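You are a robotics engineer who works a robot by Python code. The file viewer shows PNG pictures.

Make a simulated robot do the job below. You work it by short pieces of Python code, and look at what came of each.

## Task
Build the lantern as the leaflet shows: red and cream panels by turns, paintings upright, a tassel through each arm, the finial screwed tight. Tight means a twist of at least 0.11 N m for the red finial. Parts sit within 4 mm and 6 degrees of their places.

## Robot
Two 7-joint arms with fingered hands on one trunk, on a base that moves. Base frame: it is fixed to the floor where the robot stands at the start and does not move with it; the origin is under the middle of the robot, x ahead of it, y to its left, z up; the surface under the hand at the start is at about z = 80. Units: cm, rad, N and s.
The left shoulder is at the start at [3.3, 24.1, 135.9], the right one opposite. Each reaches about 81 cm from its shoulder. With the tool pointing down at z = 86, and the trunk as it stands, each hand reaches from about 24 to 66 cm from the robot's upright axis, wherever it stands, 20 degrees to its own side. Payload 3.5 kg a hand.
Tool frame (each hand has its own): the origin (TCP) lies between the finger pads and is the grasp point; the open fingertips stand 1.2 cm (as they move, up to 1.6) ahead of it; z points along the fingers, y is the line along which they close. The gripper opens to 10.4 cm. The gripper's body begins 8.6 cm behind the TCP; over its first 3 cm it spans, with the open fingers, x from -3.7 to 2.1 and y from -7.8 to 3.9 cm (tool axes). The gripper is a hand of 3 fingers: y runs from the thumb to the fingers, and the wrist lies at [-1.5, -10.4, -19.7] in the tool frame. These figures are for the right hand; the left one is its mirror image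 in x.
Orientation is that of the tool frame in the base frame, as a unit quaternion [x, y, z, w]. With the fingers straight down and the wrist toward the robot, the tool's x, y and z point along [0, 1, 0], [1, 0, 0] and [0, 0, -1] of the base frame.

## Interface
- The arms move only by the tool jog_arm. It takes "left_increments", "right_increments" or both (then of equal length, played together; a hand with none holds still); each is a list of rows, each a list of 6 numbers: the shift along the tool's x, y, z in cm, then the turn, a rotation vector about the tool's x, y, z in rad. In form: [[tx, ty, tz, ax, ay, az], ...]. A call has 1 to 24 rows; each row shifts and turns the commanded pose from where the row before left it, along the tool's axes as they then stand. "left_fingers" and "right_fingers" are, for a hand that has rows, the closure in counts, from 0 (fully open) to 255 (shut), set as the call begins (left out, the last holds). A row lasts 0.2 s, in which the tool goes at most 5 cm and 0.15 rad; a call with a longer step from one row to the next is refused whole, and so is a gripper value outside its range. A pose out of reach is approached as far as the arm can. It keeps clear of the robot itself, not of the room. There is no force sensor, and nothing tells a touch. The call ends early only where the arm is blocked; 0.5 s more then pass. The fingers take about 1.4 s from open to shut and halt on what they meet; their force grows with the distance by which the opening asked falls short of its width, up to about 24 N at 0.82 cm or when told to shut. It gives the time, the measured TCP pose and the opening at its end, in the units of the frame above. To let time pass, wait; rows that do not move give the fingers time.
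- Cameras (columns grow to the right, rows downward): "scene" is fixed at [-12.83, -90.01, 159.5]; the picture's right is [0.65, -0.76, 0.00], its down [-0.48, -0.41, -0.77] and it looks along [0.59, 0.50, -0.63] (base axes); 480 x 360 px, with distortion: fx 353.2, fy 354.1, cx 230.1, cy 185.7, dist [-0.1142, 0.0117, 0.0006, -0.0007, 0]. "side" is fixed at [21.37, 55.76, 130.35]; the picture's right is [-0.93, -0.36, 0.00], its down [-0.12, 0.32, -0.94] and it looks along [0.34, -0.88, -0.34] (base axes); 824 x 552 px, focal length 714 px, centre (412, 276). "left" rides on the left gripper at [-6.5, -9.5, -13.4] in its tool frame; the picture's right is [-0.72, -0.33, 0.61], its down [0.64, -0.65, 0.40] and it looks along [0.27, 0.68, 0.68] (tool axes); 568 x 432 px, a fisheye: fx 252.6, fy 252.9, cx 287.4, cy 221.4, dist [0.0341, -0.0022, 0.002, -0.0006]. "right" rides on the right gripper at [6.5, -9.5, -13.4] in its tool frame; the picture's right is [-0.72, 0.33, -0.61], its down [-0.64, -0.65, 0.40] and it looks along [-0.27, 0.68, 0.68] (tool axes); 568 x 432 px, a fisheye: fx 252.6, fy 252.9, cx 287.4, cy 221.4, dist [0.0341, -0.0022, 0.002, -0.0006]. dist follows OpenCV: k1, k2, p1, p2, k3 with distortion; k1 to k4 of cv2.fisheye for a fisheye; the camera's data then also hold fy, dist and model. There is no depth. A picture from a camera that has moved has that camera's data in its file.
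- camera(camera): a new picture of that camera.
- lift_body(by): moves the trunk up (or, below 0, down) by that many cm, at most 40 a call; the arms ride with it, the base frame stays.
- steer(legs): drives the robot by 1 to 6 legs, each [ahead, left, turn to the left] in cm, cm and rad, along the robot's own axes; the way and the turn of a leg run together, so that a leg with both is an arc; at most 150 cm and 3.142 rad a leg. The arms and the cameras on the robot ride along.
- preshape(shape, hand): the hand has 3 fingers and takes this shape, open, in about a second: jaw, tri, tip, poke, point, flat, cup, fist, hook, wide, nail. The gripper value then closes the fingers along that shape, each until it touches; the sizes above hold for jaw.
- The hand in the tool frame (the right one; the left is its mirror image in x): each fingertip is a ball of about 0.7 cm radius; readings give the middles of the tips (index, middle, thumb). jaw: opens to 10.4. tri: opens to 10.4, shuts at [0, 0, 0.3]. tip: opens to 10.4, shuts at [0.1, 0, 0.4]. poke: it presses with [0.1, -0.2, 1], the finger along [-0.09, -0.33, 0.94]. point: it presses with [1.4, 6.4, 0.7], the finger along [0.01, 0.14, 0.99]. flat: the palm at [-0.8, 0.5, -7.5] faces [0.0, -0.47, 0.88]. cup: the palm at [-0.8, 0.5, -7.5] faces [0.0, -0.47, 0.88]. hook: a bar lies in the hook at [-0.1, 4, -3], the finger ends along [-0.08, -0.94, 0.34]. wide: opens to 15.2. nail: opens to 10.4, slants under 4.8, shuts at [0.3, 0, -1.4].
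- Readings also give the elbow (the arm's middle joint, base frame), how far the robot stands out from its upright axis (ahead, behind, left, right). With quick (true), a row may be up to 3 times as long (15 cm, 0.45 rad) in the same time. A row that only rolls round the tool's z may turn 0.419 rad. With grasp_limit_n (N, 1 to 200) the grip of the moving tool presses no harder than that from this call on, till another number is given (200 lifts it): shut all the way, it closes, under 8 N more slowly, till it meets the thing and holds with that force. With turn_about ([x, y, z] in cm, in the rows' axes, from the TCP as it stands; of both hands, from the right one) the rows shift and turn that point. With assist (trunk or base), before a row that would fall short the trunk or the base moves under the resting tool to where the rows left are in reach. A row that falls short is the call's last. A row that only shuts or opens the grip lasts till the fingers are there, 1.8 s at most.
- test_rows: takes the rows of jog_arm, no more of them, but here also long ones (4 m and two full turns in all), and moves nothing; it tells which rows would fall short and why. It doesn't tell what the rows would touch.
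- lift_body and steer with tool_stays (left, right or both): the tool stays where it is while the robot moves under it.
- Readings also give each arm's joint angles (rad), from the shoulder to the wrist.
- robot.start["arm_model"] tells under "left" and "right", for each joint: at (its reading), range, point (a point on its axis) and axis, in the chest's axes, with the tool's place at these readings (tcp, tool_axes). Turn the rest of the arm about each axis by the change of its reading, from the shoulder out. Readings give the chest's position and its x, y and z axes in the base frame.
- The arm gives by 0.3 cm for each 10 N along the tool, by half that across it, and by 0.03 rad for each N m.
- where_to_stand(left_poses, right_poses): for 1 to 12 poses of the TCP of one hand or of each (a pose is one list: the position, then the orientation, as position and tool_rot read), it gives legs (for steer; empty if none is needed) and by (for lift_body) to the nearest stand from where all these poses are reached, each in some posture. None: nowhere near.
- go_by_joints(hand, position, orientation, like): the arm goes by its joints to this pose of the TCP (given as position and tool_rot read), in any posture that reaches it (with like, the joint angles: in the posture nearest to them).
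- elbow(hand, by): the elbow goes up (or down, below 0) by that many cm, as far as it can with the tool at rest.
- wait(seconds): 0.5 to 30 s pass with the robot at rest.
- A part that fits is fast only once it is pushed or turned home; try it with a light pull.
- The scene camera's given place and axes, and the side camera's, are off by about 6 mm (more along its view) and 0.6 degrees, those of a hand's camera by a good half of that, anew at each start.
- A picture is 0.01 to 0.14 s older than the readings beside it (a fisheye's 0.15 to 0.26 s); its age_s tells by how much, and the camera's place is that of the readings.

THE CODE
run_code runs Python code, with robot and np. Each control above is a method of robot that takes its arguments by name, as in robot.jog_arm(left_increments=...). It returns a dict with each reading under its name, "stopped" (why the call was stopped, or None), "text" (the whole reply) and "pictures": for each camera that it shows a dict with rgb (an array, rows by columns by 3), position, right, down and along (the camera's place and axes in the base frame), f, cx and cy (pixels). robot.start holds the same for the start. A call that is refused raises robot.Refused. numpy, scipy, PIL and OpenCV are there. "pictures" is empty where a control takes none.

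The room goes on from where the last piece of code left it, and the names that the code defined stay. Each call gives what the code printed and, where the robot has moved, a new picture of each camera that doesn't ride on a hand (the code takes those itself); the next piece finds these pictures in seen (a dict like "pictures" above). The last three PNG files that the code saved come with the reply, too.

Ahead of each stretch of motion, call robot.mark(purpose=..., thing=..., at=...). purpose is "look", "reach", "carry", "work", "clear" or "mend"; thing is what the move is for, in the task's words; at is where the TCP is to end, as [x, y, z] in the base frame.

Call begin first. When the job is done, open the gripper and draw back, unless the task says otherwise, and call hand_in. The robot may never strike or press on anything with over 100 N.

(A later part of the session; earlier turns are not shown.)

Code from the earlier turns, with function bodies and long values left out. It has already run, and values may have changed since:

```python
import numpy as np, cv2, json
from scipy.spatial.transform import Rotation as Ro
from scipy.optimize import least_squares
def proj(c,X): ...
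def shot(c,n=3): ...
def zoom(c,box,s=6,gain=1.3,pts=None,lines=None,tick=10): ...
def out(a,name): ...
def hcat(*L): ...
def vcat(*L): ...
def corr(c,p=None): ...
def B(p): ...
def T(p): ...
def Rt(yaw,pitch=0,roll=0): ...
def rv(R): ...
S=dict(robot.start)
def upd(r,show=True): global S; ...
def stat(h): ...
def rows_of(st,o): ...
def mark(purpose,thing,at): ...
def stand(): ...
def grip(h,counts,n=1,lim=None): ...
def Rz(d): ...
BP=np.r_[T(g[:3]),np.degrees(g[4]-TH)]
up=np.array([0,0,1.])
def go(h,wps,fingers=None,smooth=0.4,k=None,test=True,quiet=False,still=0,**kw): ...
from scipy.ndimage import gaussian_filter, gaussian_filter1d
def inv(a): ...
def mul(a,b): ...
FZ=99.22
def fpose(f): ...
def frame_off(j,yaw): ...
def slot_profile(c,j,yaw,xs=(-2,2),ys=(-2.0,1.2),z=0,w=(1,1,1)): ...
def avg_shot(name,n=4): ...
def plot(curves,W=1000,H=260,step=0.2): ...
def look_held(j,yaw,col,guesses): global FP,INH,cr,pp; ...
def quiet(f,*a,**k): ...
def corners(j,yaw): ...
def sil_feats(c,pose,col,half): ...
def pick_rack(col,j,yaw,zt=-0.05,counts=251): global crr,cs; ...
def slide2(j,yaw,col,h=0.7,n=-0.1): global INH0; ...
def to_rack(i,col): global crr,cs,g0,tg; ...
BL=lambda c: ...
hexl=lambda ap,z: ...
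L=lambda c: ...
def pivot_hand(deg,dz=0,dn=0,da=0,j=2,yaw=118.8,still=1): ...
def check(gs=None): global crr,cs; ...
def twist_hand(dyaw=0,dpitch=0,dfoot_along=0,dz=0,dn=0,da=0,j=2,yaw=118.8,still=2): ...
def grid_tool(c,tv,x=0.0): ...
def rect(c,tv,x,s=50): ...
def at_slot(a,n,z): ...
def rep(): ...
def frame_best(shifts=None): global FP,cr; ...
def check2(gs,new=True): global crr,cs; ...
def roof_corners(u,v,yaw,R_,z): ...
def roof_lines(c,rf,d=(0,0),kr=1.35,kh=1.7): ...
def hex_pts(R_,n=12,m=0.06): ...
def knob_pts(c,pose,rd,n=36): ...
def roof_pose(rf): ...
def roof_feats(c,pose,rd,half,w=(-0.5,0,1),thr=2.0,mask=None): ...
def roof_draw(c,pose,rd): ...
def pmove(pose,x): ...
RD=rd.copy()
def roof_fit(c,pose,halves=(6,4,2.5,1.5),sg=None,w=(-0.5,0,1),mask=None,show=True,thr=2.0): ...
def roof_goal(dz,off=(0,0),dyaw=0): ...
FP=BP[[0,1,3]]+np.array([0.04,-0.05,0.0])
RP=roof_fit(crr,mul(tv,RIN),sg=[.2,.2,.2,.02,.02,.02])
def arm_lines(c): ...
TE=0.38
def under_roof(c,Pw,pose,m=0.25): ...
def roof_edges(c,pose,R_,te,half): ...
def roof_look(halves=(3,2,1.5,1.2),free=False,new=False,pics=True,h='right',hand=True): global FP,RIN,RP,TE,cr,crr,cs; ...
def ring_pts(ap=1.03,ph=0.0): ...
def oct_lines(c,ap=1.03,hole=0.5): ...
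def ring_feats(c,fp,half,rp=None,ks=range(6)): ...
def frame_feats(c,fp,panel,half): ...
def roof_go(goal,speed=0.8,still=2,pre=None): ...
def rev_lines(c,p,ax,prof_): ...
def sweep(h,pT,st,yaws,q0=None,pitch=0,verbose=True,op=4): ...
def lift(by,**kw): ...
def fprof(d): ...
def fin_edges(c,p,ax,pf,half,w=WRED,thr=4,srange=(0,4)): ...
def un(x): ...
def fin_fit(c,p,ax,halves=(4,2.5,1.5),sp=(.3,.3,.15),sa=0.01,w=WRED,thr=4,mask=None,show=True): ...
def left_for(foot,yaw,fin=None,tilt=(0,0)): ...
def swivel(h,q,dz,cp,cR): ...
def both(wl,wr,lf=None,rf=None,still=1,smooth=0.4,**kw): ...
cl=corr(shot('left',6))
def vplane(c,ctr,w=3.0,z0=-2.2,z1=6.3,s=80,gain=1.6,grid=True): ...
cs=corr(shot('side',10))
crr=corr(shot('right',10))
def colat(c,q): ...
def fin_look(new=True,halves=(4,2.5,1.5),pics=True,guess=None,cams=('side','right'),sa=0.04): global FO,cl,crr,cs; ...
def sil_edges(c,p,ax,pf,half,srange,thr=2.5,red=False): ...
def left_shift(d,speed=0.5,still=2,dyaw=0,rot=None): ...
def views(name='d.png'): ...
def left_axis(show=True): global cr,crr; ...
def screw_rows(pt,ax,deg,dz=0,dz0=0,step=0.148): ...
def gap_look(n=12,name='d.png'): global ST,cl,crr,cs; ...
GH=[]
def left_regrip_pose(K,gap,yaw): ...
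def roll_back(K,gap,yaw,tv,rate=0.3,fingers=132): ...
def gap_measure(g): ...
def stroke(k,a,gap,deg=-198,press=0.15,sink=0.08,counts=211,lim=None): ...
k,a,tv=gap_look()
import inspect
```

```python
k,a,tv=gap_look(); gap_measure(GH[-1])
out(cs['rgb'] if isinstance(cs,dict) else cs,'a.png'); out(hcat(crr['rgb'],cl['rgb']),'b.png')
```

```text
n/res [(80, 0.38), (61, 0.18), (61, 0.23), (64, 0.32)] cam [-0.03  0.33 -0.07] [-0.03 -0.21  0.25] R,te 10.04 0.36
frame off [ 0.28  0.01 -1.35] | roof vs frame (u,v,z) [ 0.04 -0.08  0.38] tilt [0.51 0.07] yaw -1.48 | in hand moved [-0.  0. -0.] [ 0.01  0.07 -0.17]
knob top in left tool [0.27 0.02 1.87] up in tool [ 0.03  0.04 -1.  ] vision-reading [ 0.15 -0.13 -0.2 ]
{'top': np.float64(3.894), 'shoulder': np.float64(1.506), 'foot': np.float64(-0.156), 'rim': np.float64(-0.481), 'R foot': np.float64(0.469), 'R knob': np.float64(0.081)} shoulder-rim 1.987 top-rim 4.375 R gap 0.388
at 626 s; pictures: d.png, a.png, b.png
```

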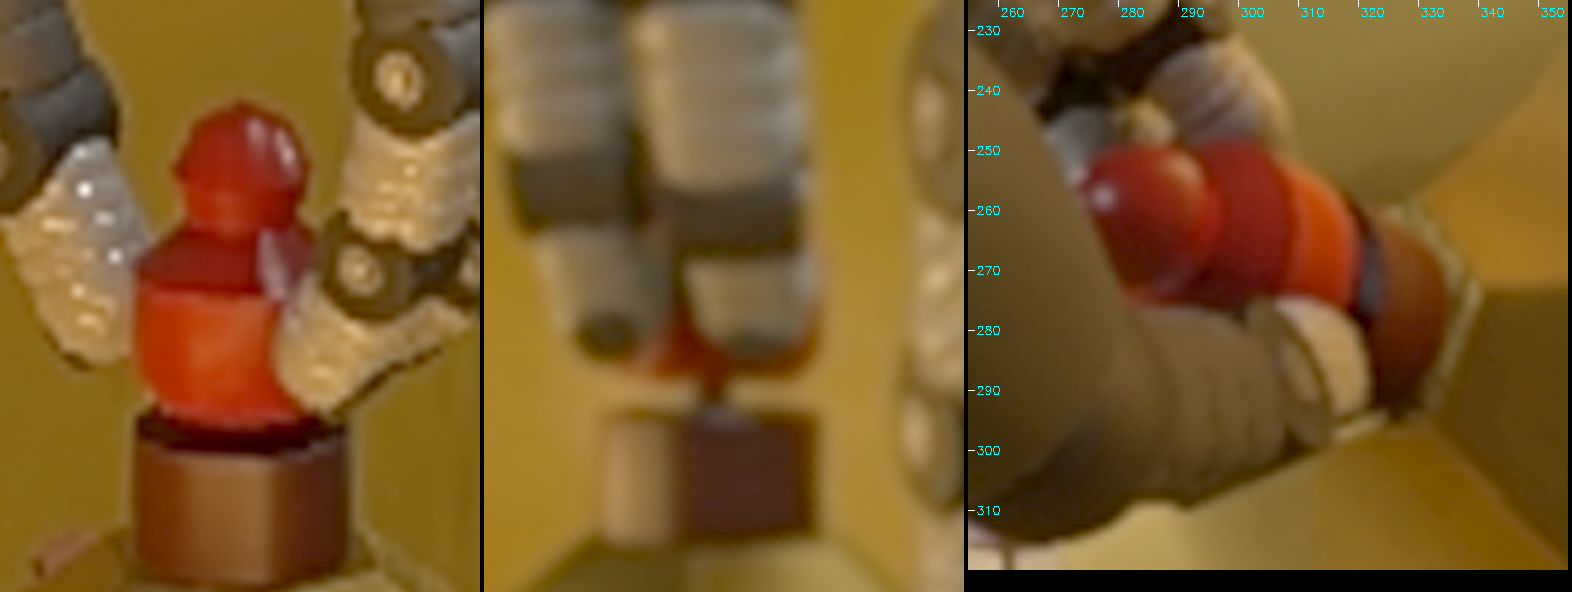

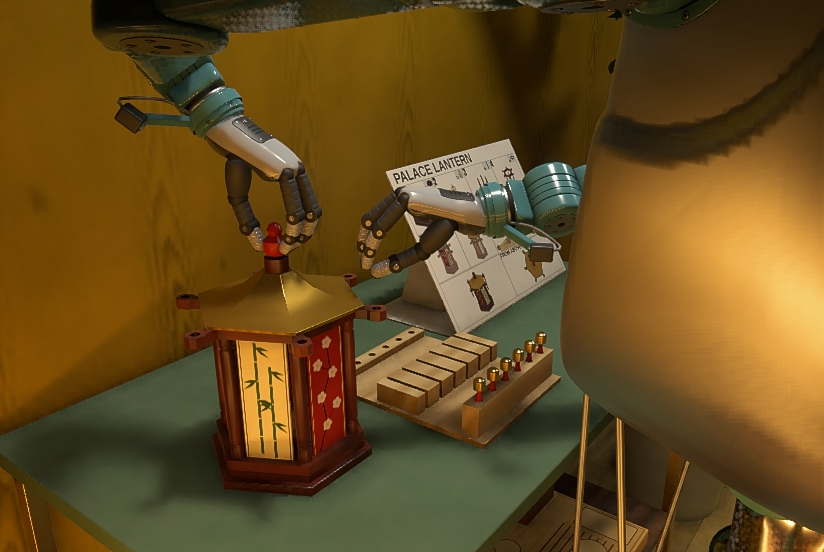

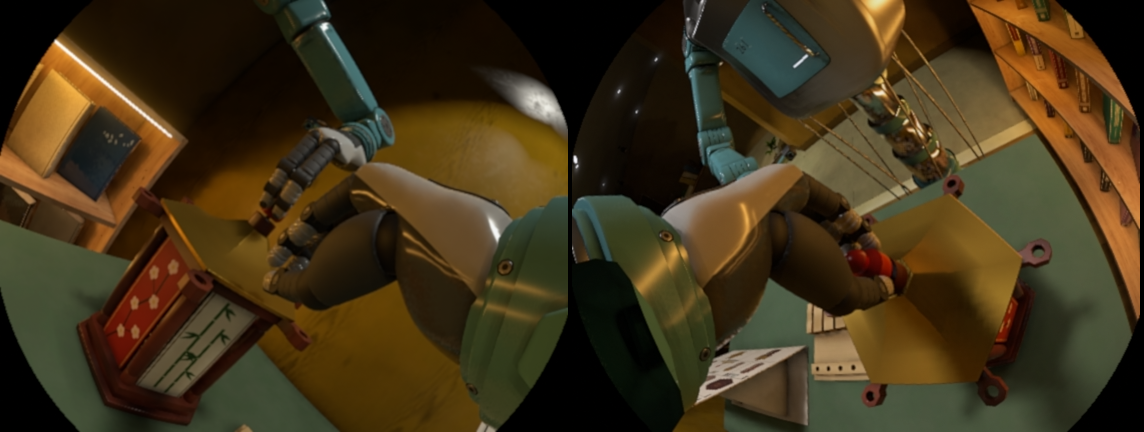

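```python
mark('work','finial',[63.6,7.4,106.9])
grip('left',140,n=1); k,a,tv=gap_look(); gap_measure(GH[-1]); roll_back(gap_look.K,0.45,38,tv); k,a,tv=gap_look(); gap_measure(GH[-1])
```

```text
left t=627.5 width 4.58 [[-0.6, 3.03, 0.47], [1.14, 3.03, 0.36], [-0.07, -3.13, 0.3]]
n/res [(77, 0.37), (62, 0.16), (61, 0.26), (63, 0.26)] cam [0.12 0.19 0.05] [-0.13 -0.12  0.16] R,te 10.04 0.36
frame off [ 0.08 -0.05 -0.22] | roof vs frame (u,v,z) [ 0.05 -0.07  0.38] tilt [0.56 0.13] yaw -1.43 | in hand moved [-0.19 -0.05 -0.01] [-0.04  0.05  1.18]
knob top in left tool [0.32 0.23 1.85] up in tool [ 0.02  0.04 -1.  ] vision-reading [ 0.12 -0.13 -0.2 ]
{'top': np.float64(3.894), 'shoulder': np.float64(1.456), 'foot': np.float64(-0.144), 'rim': np.float64(-0.544), 'R foot': np.float64(0.481), 'R knob': np.float64(0.106)} shoulder-rim 2.000 top-rim 4.438 R gap 0.375
left t=631.0 T [ 63.43   6.98 106.98] ypr [37.99  2.29  0.28] w 4.88 q [ 1.48  0.78 -1.72  1.91  0.88 -1.83  2.26] elb [ 52.19  28.88 132.43]
n/res [(71, 0.33), (64, 0.16), (52, 0.16), (69, 0.22)] cam [ 0.05  0.06 -0.16] [ 0.01  0.08 -0.22] R,te 10.04 0.36
frame off [ 0.07 -0.07 -0.24] | roof vs frame (u,v,z) [0.03 0.07 0.42] tilt [0.37 0.21] yaw -2.07 | in hand moved [-0.04  0.12  0.05] [-0.08 -0.19 -0.65]
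knob top in left tool [0.19 0.27 2.11] up in tool [ 0.01  0.04 -1.  ] vision-reading [-0.04 -0.1   0.01]
{'top': np.float64(3.869), 'shoulder': np.float64(1.456), 'foot': np.float64(-0.144), 'rim': np.float64(-0.544), 'R foot': np.float64(0.406), 'R knob': np.float64(0.069)} shoulder-rim 2.000 top-rim 4.413 R gap 0.337
at 631 s; pictures: scene, side, d.png
```

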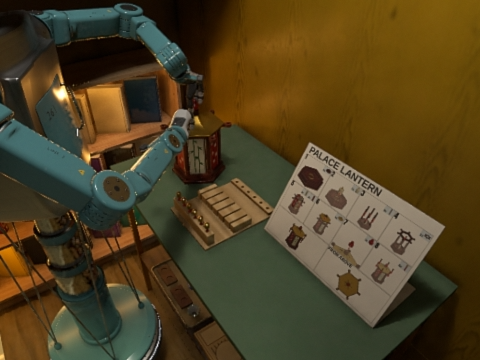

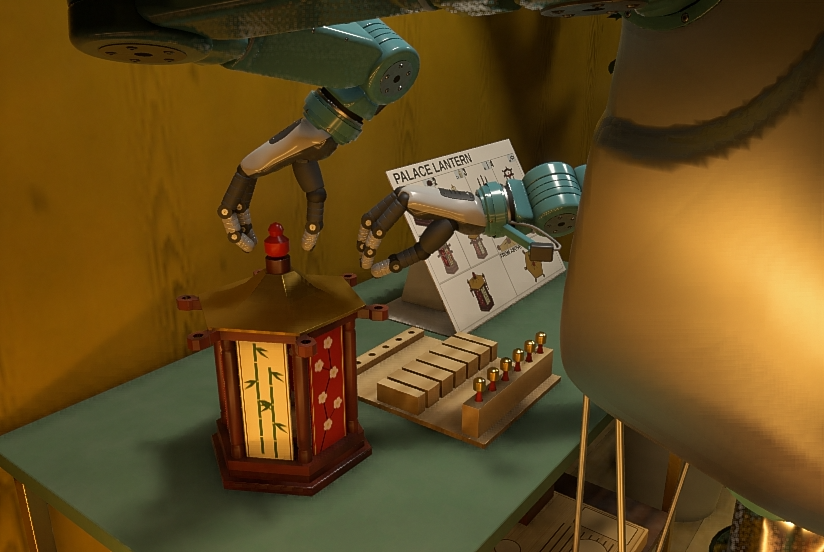

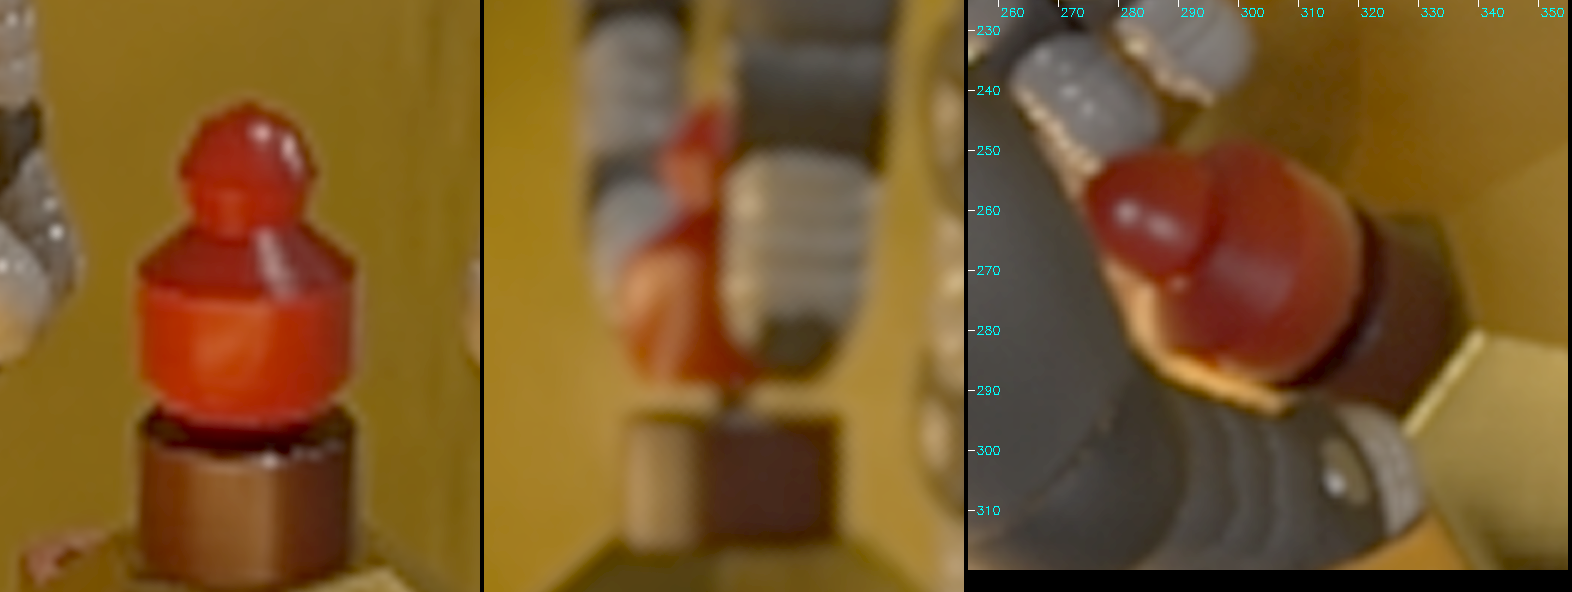

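```python
stroke(k,a,0.45,deg=-198,press=0.15,sink=0.06,counts=211); k,a,tv=gap_look(); gap_measure(GH[-1])
```

```text
left t=632.3 width 2.23 [[-0.5, 1.59, 0.39], [1.09, 1.79, 0.41], [0.06, -1.82, 0.17]]
left t=637.7 T [ 63.71   7.88 106.99] ypr [-159.92    2.78    0.36] w 2.14 q [ 1.5   0.69 -1.75  0.95  2.25 -1.68 -2.12] elb [ 52.46  25.57 132.43]
[[-0.5, 1.59, 0.39], [1.09, 1.79, 0.41], [0.06, -1.82, 0.17]]
n/res [(80, 0.34), (58, 0.17), (60, 0.2), (65, 0.33)] cam [0.04 0.21 0.01] [-0.08 -0.12  0.27] R,te 10.04 0.36
frame off [ 0.53 -0.08 -1.84] | roof vs frame (u,v,z) [ 0.04 -0.08  0.37] tilt [0.78 0.03] yaw -1.40 | in hand moved [ 0.48 -0.16 -0.05] [ 0.17  0.41 -0.93]
knob top in left tool [ 0.48 -0.04  1.91] up in tool [ 0.01  0.05 -1.  ] vision-reading [ 0.24 -0.29 -0.24]
{'top': np.float64(3.844), 'shoulder': np.float64(1.456), 'foot': np.float64(-0.156), 'rim': np.float64(-0.531), 'R foot': np.float64(0.519), 'R knob': np.float64(0.169)} shoulder-rim 1.987 top-rim 4.375 R gap 0.350
at 638 s; pictures: scene, side, d.png
```

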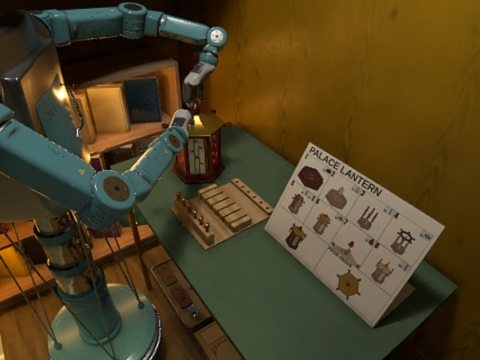

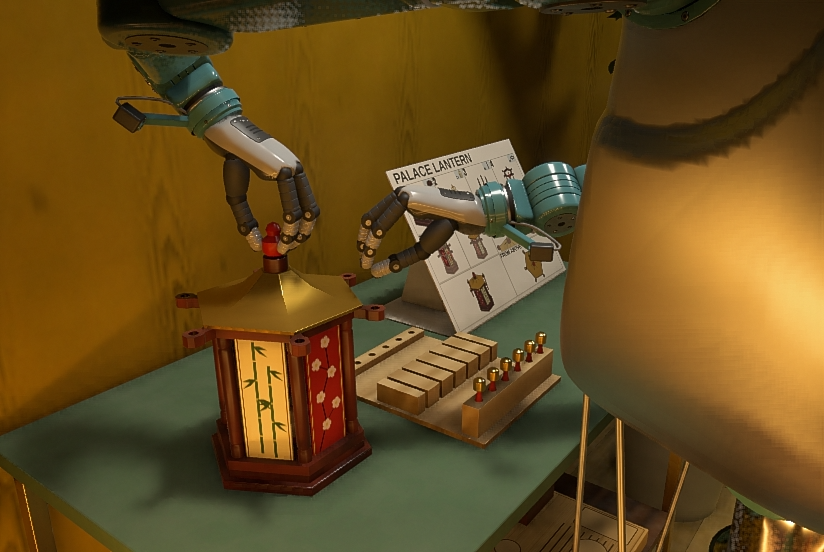

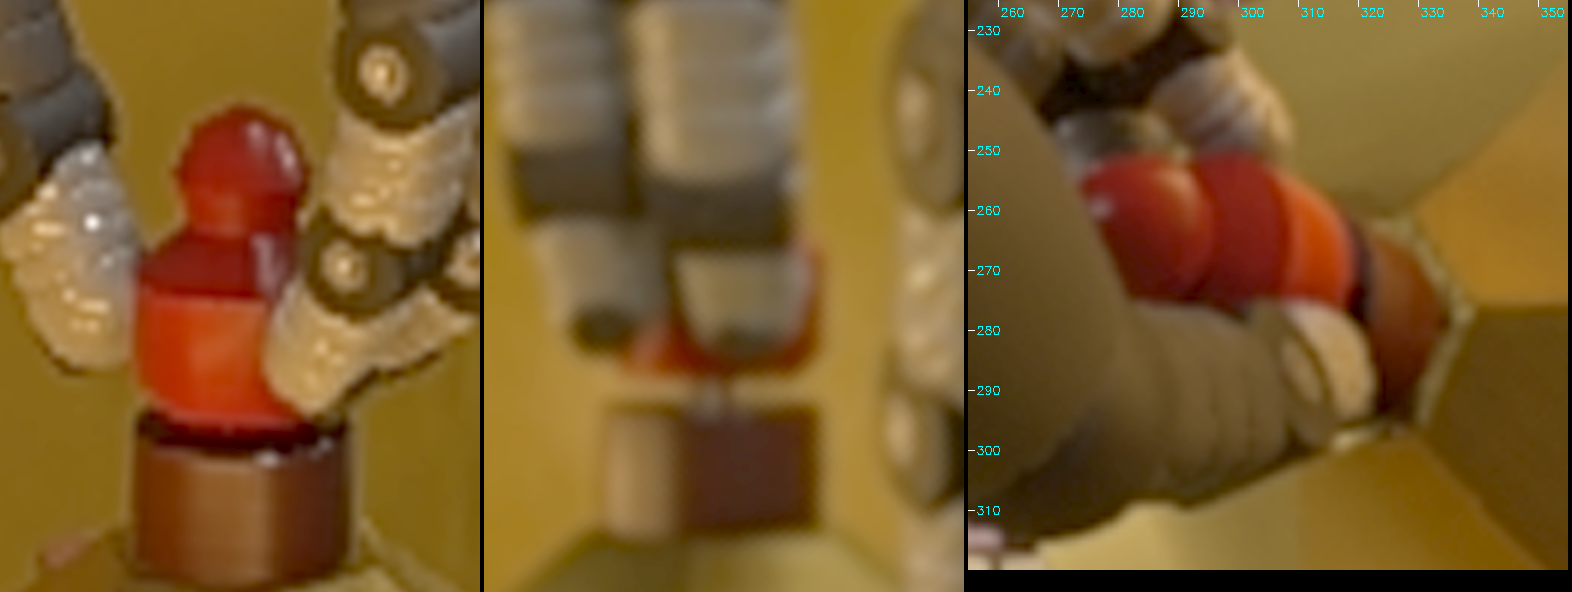

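```python
grip('left',140,n=1); k,a,tv=gap_look(); gap_measure(GH[-1]); roll_back(gap_look.K,0.42,38,tv); k,a,tv=gap_look(n=24); gap_measure(GH[-1])
print(len(GH))
ims=[zoom(g[0],(255,215,300,280),6,1.5) for g in GH]
out(vcat(hcat(*ims[:6]),hcat(*ims[6:12])) if len(ims)>6 else hcat(*ims),'e.png')
```

```text
left t=639.1 width 4.64 [[-0.64, 3.05, 0.37], [1.15, 3.11, 0.37], [0.07, -3.02, 0.32]]
n/res [(75, 0.41), (62, 0.17), (56, 0.21), (66, 0.25)] cam [ 0.03  0.16 -0.01] [-0.04 -0.01  0.24] R,te 10.04 0.36
frame off [ 0.08 -0.07 -0.26] | roof vs frame (u,v,z) [ 0.05 -0.06  0.37] tilt [0.65 0.17] yaw -1.47 | in hand moved [-0.44  0.03 -0.  ] [-0.12 -0.13  1.51]
knob top in left tool [0.31 0.34 1.96] up in tool [ 0.01  0.05 -1.  ] vision-reading [ 0.19 -0.25 -0.22]
{'top': np.float64(3.819), 'shoulder': np.float64(1.444), 'foot': np.float64(-0.169), 'rim': np.float64(-0.544), 'R foot': np.float64(0.431), 'R knob': np.float64(0.106)} shoulder-rim 1.988 top-rim 4.363 R gap 0.325
left t=642.6 T [ 63.29   7.11 106.94] ypr [37.84  2.23 -0.04] w 4.96 q [ 1.5   0.78 -1.76  1.91  0.89 -1.8   2.28] elb [ 52.19  28.62 132.79]
n/res [(75, 0.35), (64, 0.15), (53, 0.14), (72, 0.22)] cam [ 0.24  0.07 -0.13] [-0.07 -0.   -0.14] R,te 10.04 0.36
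frame off [ 0.06 -0.07 -0.26] | roof vs frame (u,v,z) [0.02 0.04 0.42] tilt [0.26 0.17] yaw -1.95 | in hand moved [-0.05  0.1   0.04] [-0.   -0.39 -0.48]
knob top in left tool [0.22 0.26 1.97] up in tool [ 0.    0.04 -1.  ] vision-reading [ 0.1  -0.27 -0.1 ]
{'top': np.float64(3.806), 'shoulder': np.float64(1.444), 'foot': np.float64(-0.169), 'rim': np.float64(-0.544), 'R foot': np.float64(0.394), 'R knob': np.float64(0.081)} shoulder-rim 1.988 top-rim 4.350 R gap 0.313
9
at 643 s; pictures: scene, side, d.png, e.png
```

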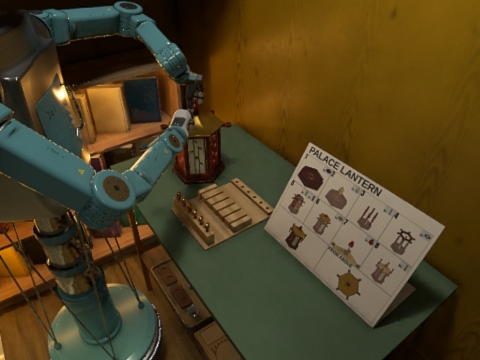

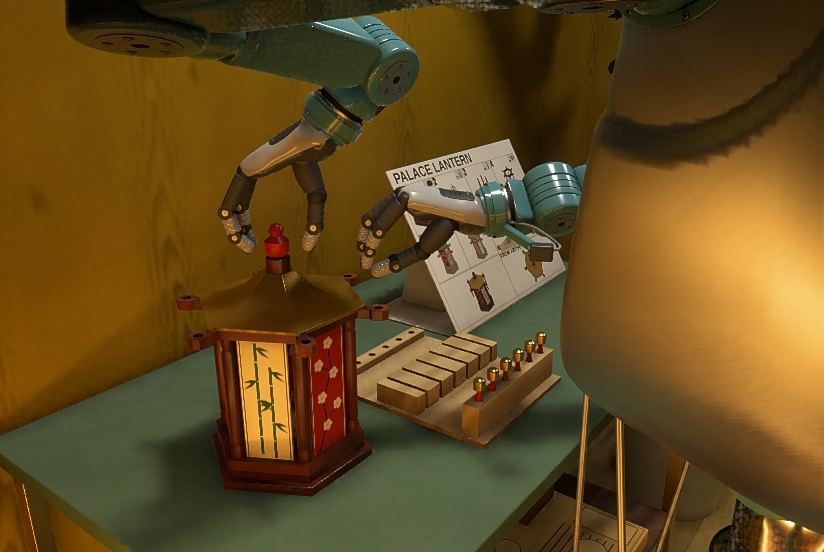

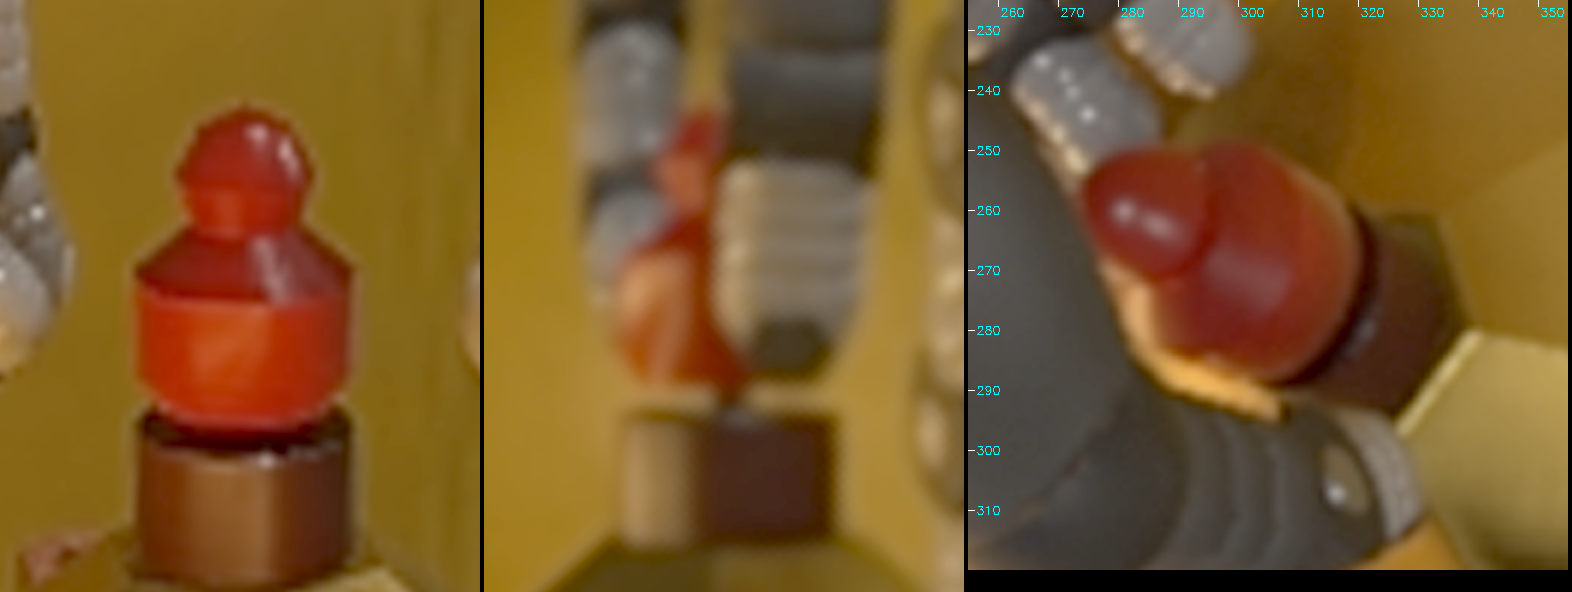

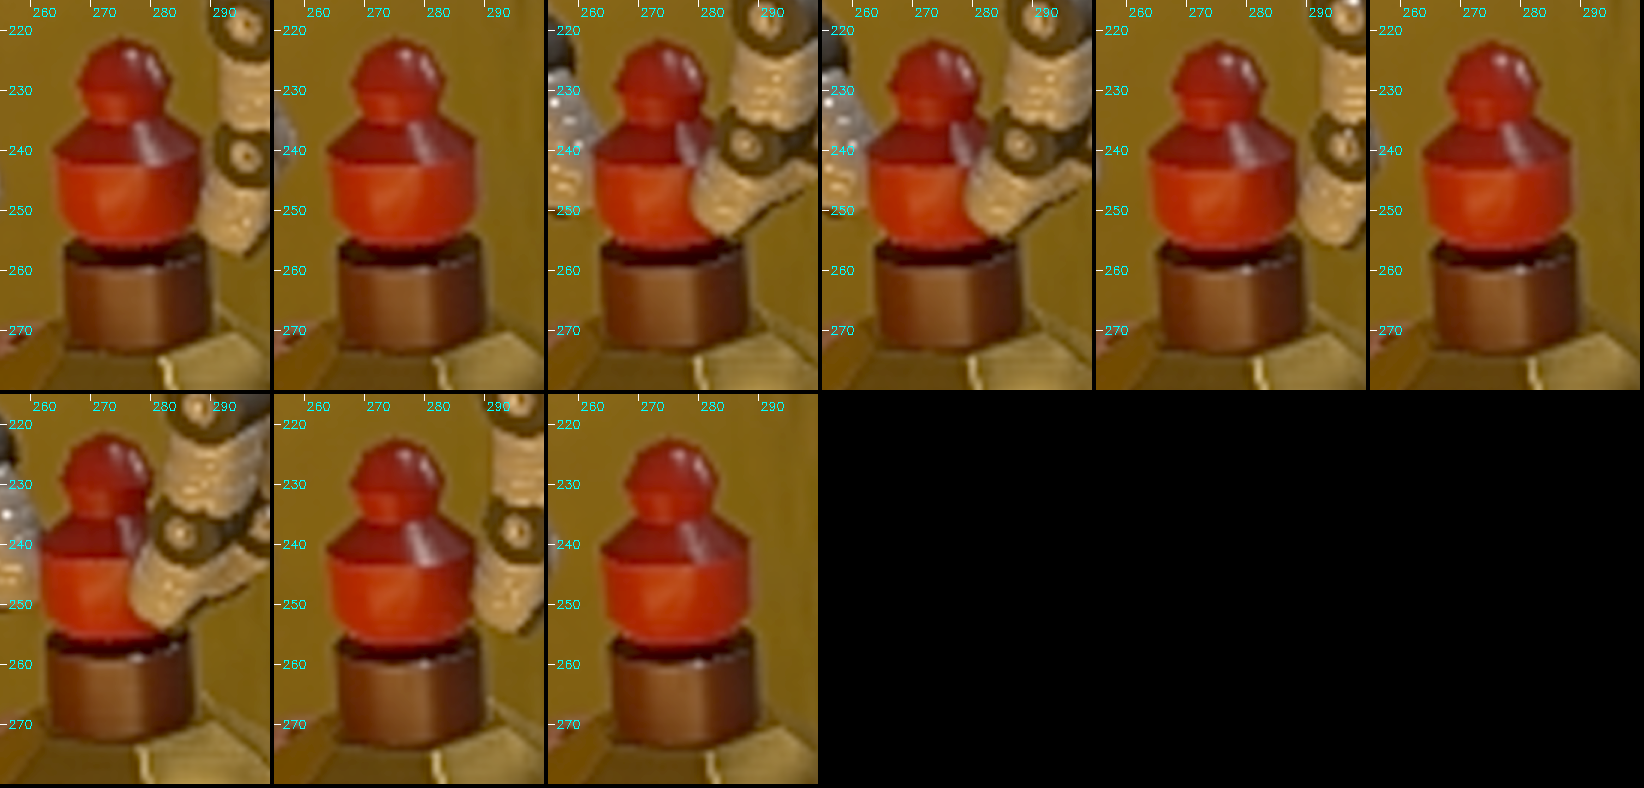

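```python
from scipy.ndimage import map_coordinates
def reg(c0,c1,box):
    A=c0['rgb'].astype(float); Bm=c1['rgb'].astype(float)
    A=cv2.GaussianBlur(A,(0,0),0.8); Bm=cv2.GaussianBlur(Bm,(0,0),0.8)
    xs,ys=np.meshgrid(np.arange(box[0],box[2]),np.arange(box[1],box[3]))
    def f(p): return np.concatenate([(map_coordinates(Bm[...,ch],[ys+p[1],xs+p[0]],order=3)*p[2]-A[ys,xs,ch]).ravel() for ch in range(3)])
    s=least_squares(f,[0,0,1],loss='soft_l1',f_scale=3,diff_step=None); return s.x[:2]
def descent(i,j=-1):
    f=reg(GH[i][0],GH[j][0],(262,219,286,246)); kx=reg(GH[i][0],GH[j][0],(263,259,292,277)); return np.round([f[1]/10.3,kx[1]/10.3,(f[1]-kx[1])/10.3],3)
for j in (0,4,5,7,8): print(j,descent(1,j))
K=gap_look.K; print(proj(cs,np.array([K,K+up])))
```

```text
0 [-0.   -0.01  0.01]
4 [ 0.05 -0.    0.05]
5 [0.05 0.   0.04]
7 [ 0.09 -0.    0.09]
8 [0.09 0.01 0.08]
[[276.69 255.46]
 [276.13 246.98]]
at 643 s; pictures: none, as the robot has not moved
```

```python
WANT=np.array([0.28,0.02]); RBO=np.array([0.26,-0.14])
def left_regrip_pose(K,gap,yaw):
    R=Rt(yaw,2,0); foot=K+up*gap; return foot-R@np.array([RBO[0],RBO[1],1.58]),R
def stroke2(k,a,tv,deg=-198,lim=4,counts=225,press=0.05,sink=0.045,drift=(-0.15,0.05),kk=None):
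    kk=np.r_[WANT,k[2]] if kk is None else kk
    d=np.r_[k[:2]-kk[:2],0]
    grip('left',counts,n=1,lim=lim)
    n=int(np.ceil(abs(np.radians(deg))/0.148)); o=[]; dr=tv[1].T@B(np.r_[drift,0])*abs(deg)/198
    for i in range(1,n+1):
        R=Ro.from_rotvec(a*np.radians(deg)*i/n).as_matrix(); o.append((kk-R@kk+a*(-sink*i/n-press*min(1,i/2))+d*min(1,i/4)+dr*i/n,R))
    rows=rows_of((np.zeros(3),np.eye(3)),o); assert len(rows)<=24
    t=robot.test_rows(left_increments=rows)['text']; assert 'fall short' not in t,t
    r=upd(robot.jog_arm(left_increments=rows)); stat('left'); print(r.get('stopped'),S['left_fingertips'])
stroke2(k,a,tv); k,a,tv=gap_look(); gap_measure(GH[-1])
```

```text
left t=643.8 width 1.97 [[-0.73, 1.45, 0.33], [1.19, 1.56, 0.38], [-0.01, -1.98, 0.33]]
left t=649.0 T [ 63.33   7.72 106.86] ypr [-160.07    2.85    0.12] w 1.94 q [ 1.5   0.7  -1.75  0.98  2.25 -1.67 -2.11] elb [ 52.45  26.37 132.78]
None [[-0.73, 1.45, 0.33], [1.19, 1.56, 0.38], [-0.01, -1.98, 0.33]]
n/res [(41, 0.33), (60, 0.18), (58, 0.2), (83, 0.3)] cam [ 0.09 -0.26 -0.06] [-0.78 -0.18 -0.59] R,te 10.04 0.36
frame off [ 0.24  0.02 -1.95] | roof vs frame (u,v,z) [-0.16  0.26  0.53] tilt [0.81 0.2 ] yaw -2.88 | in hand moved [-0.01  0.31  0.12] [-0.06  0.54 -2.62]
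knob top in left tool [ 0.39 -0.23  1.81] up in tool [ 0.    0.05 -1.  ] vision-reading [-0.04  0.13 -0.04]
{'top': np.float64(3.706), 'shoulder': np.float64(1.356), 'foot': np.float64(-0.281), 'rim': np.float64(-0.494), 'R foot': np.float64(0.281), 'R knob': np.float64(-0.019)} shoulder-rim 1.850 top-rim 4.200 R gap 0.300
at 649 s; pictures: scene, side, d.png
```

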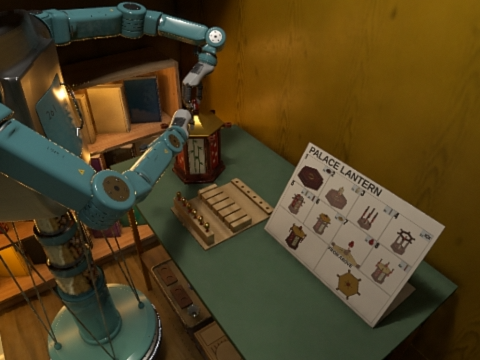

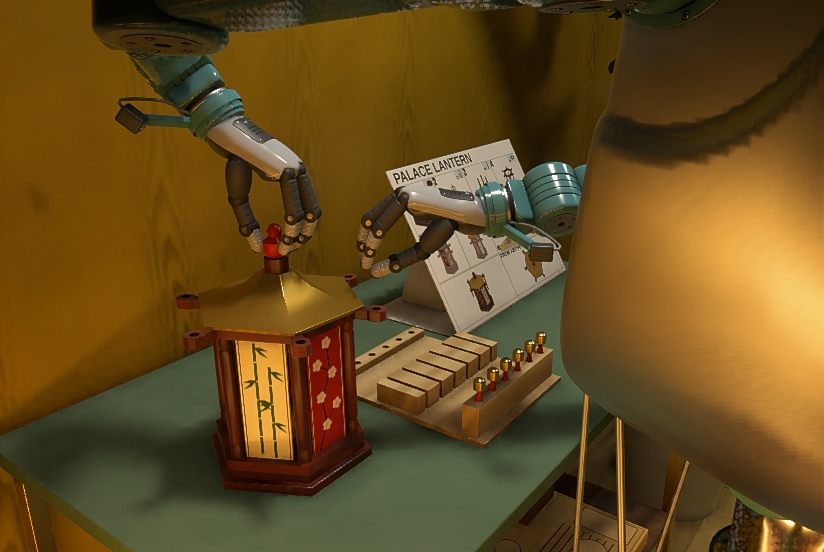

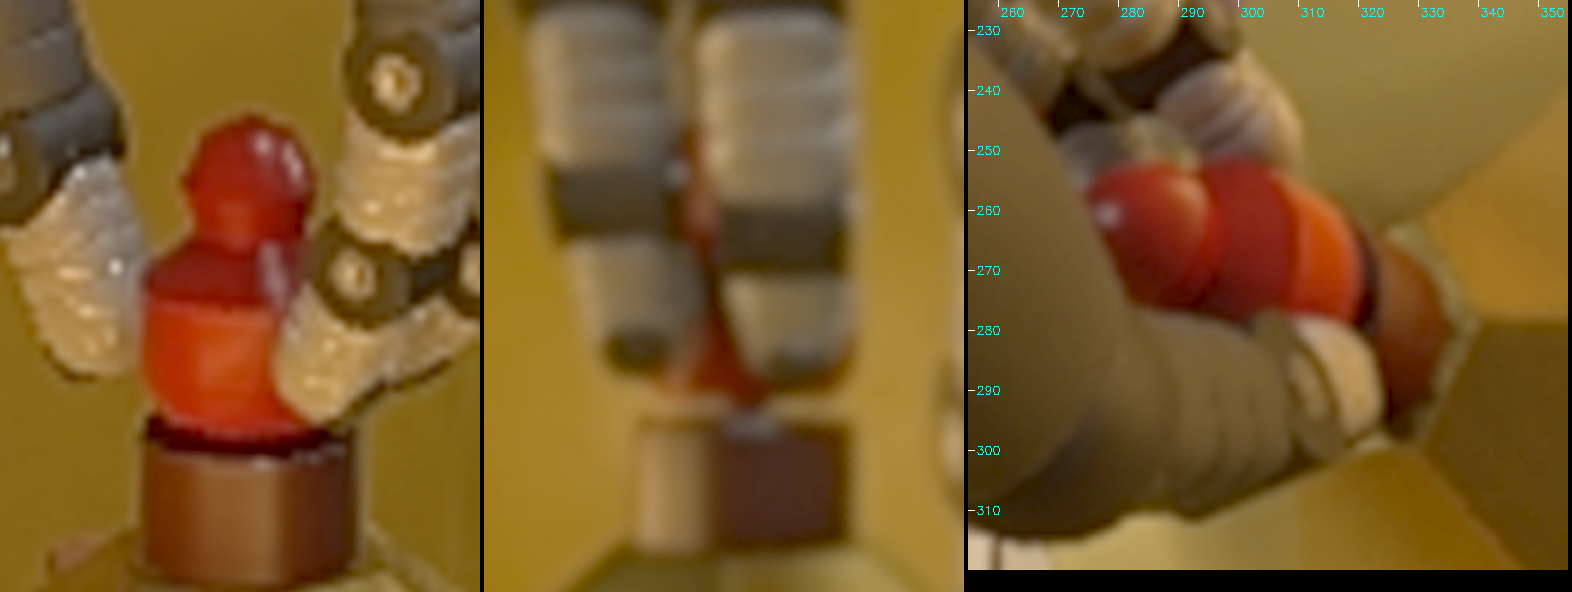

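```python
def reset_roof():
    global RP,FP
    FP=np.array([BP[0]+0.07,BP[1]-0.07,BP[3]-0.25])
    f=fpose(FP); RP=(B([FP[0]+0.04,FP[1]-0.04,FZ+0.39]),Rz(np.radians(-1.5))@f[1] if False else Ro.from_rotvec(up*np.radians(-1.5)).as_matrix()@RP_ref)
print(RP,RD,TE)
rel=mul(inv(fpose(FP)),RP); print(np.degrees(rv(rel[1])))
```

```text
(array([63.3 , -9.06, 99.75]), array([[ 0.99, -0.16,  0.01],
       [ 0.16,  0.99, -0.  ],
       [-0.01,  0.  ,  1.  ]])) [10.04  1.38  5.25  3.67] 0.35741908153548413
[ 0.16  0.82 -2.88]
at 649 s; pictures: none, as the robot has not moved
```

```python
def reset_roof(tw=-0.25):
    global RP,FP
    FP=np.array([BP[0]+0.07,BP[1]-0.07,BP[3]+tw]); f=fpose(FP)
    RP=(B([FP[0]+0.04,FP[1]-0.04,FZ+0.39]),f[1]@Rz(-1.6))
reset_roof(-1.9); k,a,tv=left_axis()
grip('left',145,n=1); reset_roof(); k,a,tv=gap_look(); gap_measure(GH[-1]); print('descent',descent(1))
```

```text
n/res [(42, 0.37), (59, 0.15), (59, 0.19), (84, 0.31)] cam [ 0.08 -0.24 -0.05] [-0.76 -0.15 -0.59] R,te 10.04 0.36
frame off [ 0.24  0.01 -2.01] | roof vs frame (u,v,z) [-0.15  0.26  0.53] tilt [0.78 0.2 ] yaw -2.84 | in hand moved [-0.03  0.38  0.14] [-0.21  0.78 -1.35]
knob top in left tool [ 0.38 -0.24  1.8 ] up in tool [ 0.    0.05 -1.  ] vision-reading [-0.04  0.12 -0.05]
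left t=650.3 width 4.16 [[-0.57, 2.91, 0.4], [1.2, 2.89, 0.54], [-0.02, -3.0, 0.38]]
n/res [(79, 0.36), (63, 0.15), (60, 0.28), (64, 0.34)] cam [0.08 0.25 0.14] [-0.19 -0.07  0.1 ] R,te 10.04 0.36
frame off [ 0.08 -0.04 -0.21] | roof vs frame (u,v,z) [ 0.06 -0.07  0.38] tilt [0.49 0.17] yaw -1.31 | in hand moved [ 0.03 -0.01 -0.01] [-0.17  0.49  0.33]
knob top in left tool [ 0.5  -0.03  1.87] up in tool [ 0.    0.05 -1.  ] vision-reading [ 0.13 -0.12 -0.17]
{'top': np.float64(3.769), 'shoulder': np.float64(1.344), 'foot': np.float64(-0.256), 'rim': np.float64(-0.556), 'R foot': np.float64(0.381), 'R knob': np.float64(0.081)} shoulder-rim 1.900 top-rim 4.325 R gap 0.300
descent [ 0.14 -0.    0.14]
at 650 s; pictures: scene, side, d.png
```

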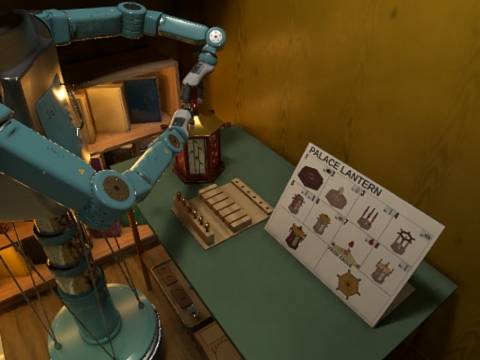

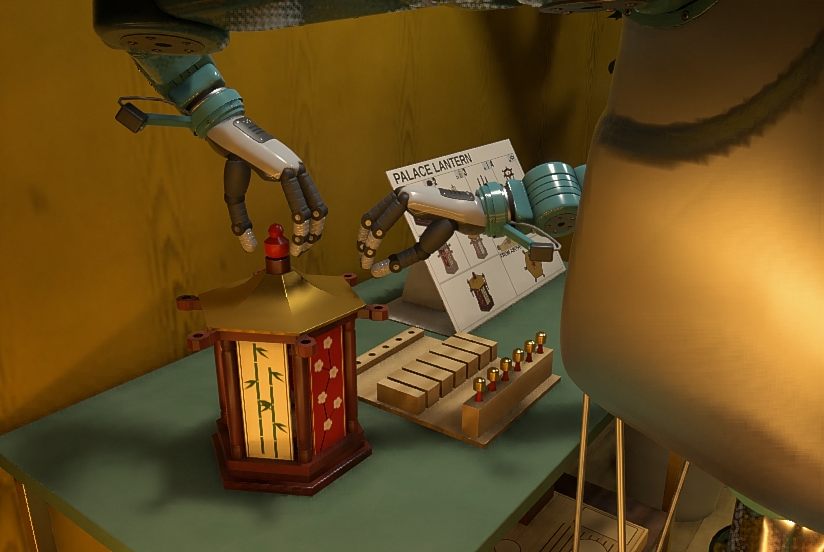

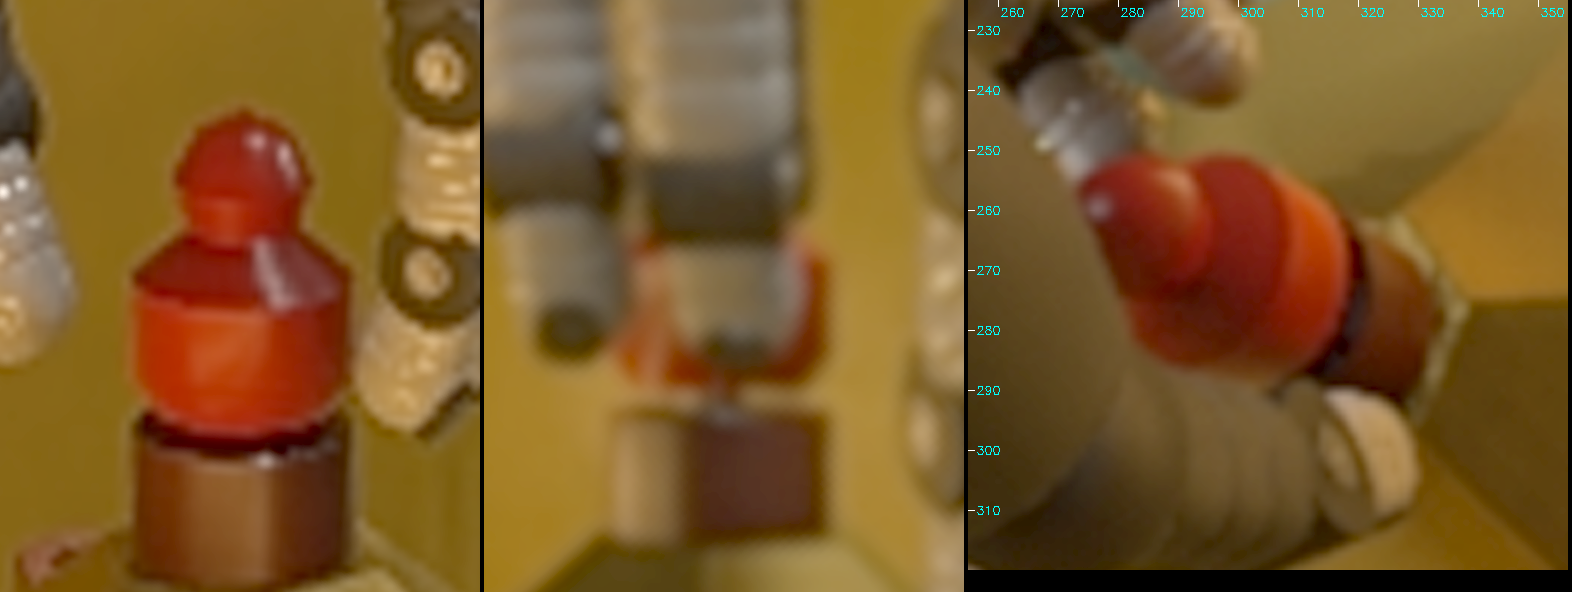

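```python
def cycle(gap,deg=-198,**kw):
    global k,a,tv
    roll_back(gap_look.K,gap,38,tv,fingers=145); reset_roof(); k,a,tv=gap_look(n=6)
    assert abs(k[0]-0.28)<0.4 and abs(k[1])<0.4,k
    stroke2(k,a,tv,deg=deg,**kw)
    cycle.held=(corr(shot('side',6)),corr(shot('right',4)),corr(shot('left',4)))
    global cs,cl
    cs,_,cl=cycle.held; reset_roof(-1.5); left_axis(); tw=FP[2]-BP[3]
    if tw<-3.5: print('TWISTED',tw); return
    grip('left',145,n=1); reset_roof(); k,a,tv=gap_look(); gap_measure(GH[-1]); print('descent',descent(1))
cycle(0.34)
```

```text
left t=653.6 T [ 63.69   7.16 106.83] ypr [38.15  1.81  0.37] w 4.16 q [ 1.53  0.77 -1.8   1.89  0.92 -1.77  2.28] elb [ 52.06  28.51 133.1 ]
n/res [(74, 0.36), (63, 0.14), (55, 0.21), (67, 0.22)] cam [ 0.12  0.1  -0.14] [0.19 0.1  0.28] R,te 10.04 0.36
frame off [ 0.07 -0.05 -0.21] | roof vs frame (u,v,z) [0.04 0.06 0.42] tilt [0.46 0.23] yaw -2.26 | in hand moved [-0.    0.12  0.03] [-0.23  0.46 -0.62]
knob top in left tool [0.35 0.06 1.86] up in tool [ 0.01  0.03 -1.  ] vision-reading [ 0.   -0.25 -0.08]
left t=654.7 width 2.01 [[-0.6, 1.65, 0.33], [1.17, 1.64, 0.41], [0.01, -1.97, 0.29]]
left t=659.9 T [ 63.39   7.85 106.8 ] ypr [-160.      1.79    0.24] w 1.93 q [ 1.53  0.71 -1.8   1.    2.27 -1.64 -2.11] elb [ 52.42  26.64 133.33]
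None [[-0.56, 1.53, 0.32], [1.12, 1.74, 0.47], [0.06, -1.96, 0.23]]
n/res [(40, 0.39), (61, 0.23), (57, 0.25), (82, 0.27)] cam [ 0.14 -0.15 -0.04] [-0.74 -0.34 -0.58] R,te 10.04 0.36
frame off [ 0.34 -0.   -2.16] | roof vs frame (u,v,z) [-0.14  0.22  0.5 ] tilt [0.72 0.03] yaw -2.62 | in hand moved [0.09 0.33 0.11] [-0.05  0.72 -1.68]
knob top in left tool [ 0.56 -0.16  1.76] up in tool [ 0.    0.03 -1.  ] vision-reading [-0.    0.1  -0.07]
left t=661.3 width 4.4 [[-0.54, 2.99, 0.39], [1.22, 2.86, 0.43], [0.04, -3.01, 0.27]]
n/res [(76, 0.36), (60, 0.15), (59, 0.22), (65, 0.33)] cam [ 0.06  0.22 -0.01] [-0.2  -0.16  0.21] R,te 10.04 0.36
frame off [ 0.07 -0.03 -0.25] | roof vs frame (u,v,z) [ 0.06 -0.07  0.38] tilt [0.56 0.14] yaw -1.54 | in hand moved [ 0.02  0.01 -0.01] [-0.14  0.56  0.06]
knob top in left tool [0.62 0.1  1.8 ] up in tool [ 0.01  0.03 -1.  ] vision-reading [ 0.14 -0.07 -0.15]
{'top': np.float64(3.706), 'shoulder': np.float64(1.319), 'foot': np.float64(-0.281), 'rim': np.float64(-0.556), 'R foot': np.float64(0.331), 'R knob': np.float64(0.069)} shoulder-rim 1.875 top-rim 4.262 R gap 0.262
descent [0.18 0.01 0.18]
at 661 s; pictures: scene, side, d.png
```

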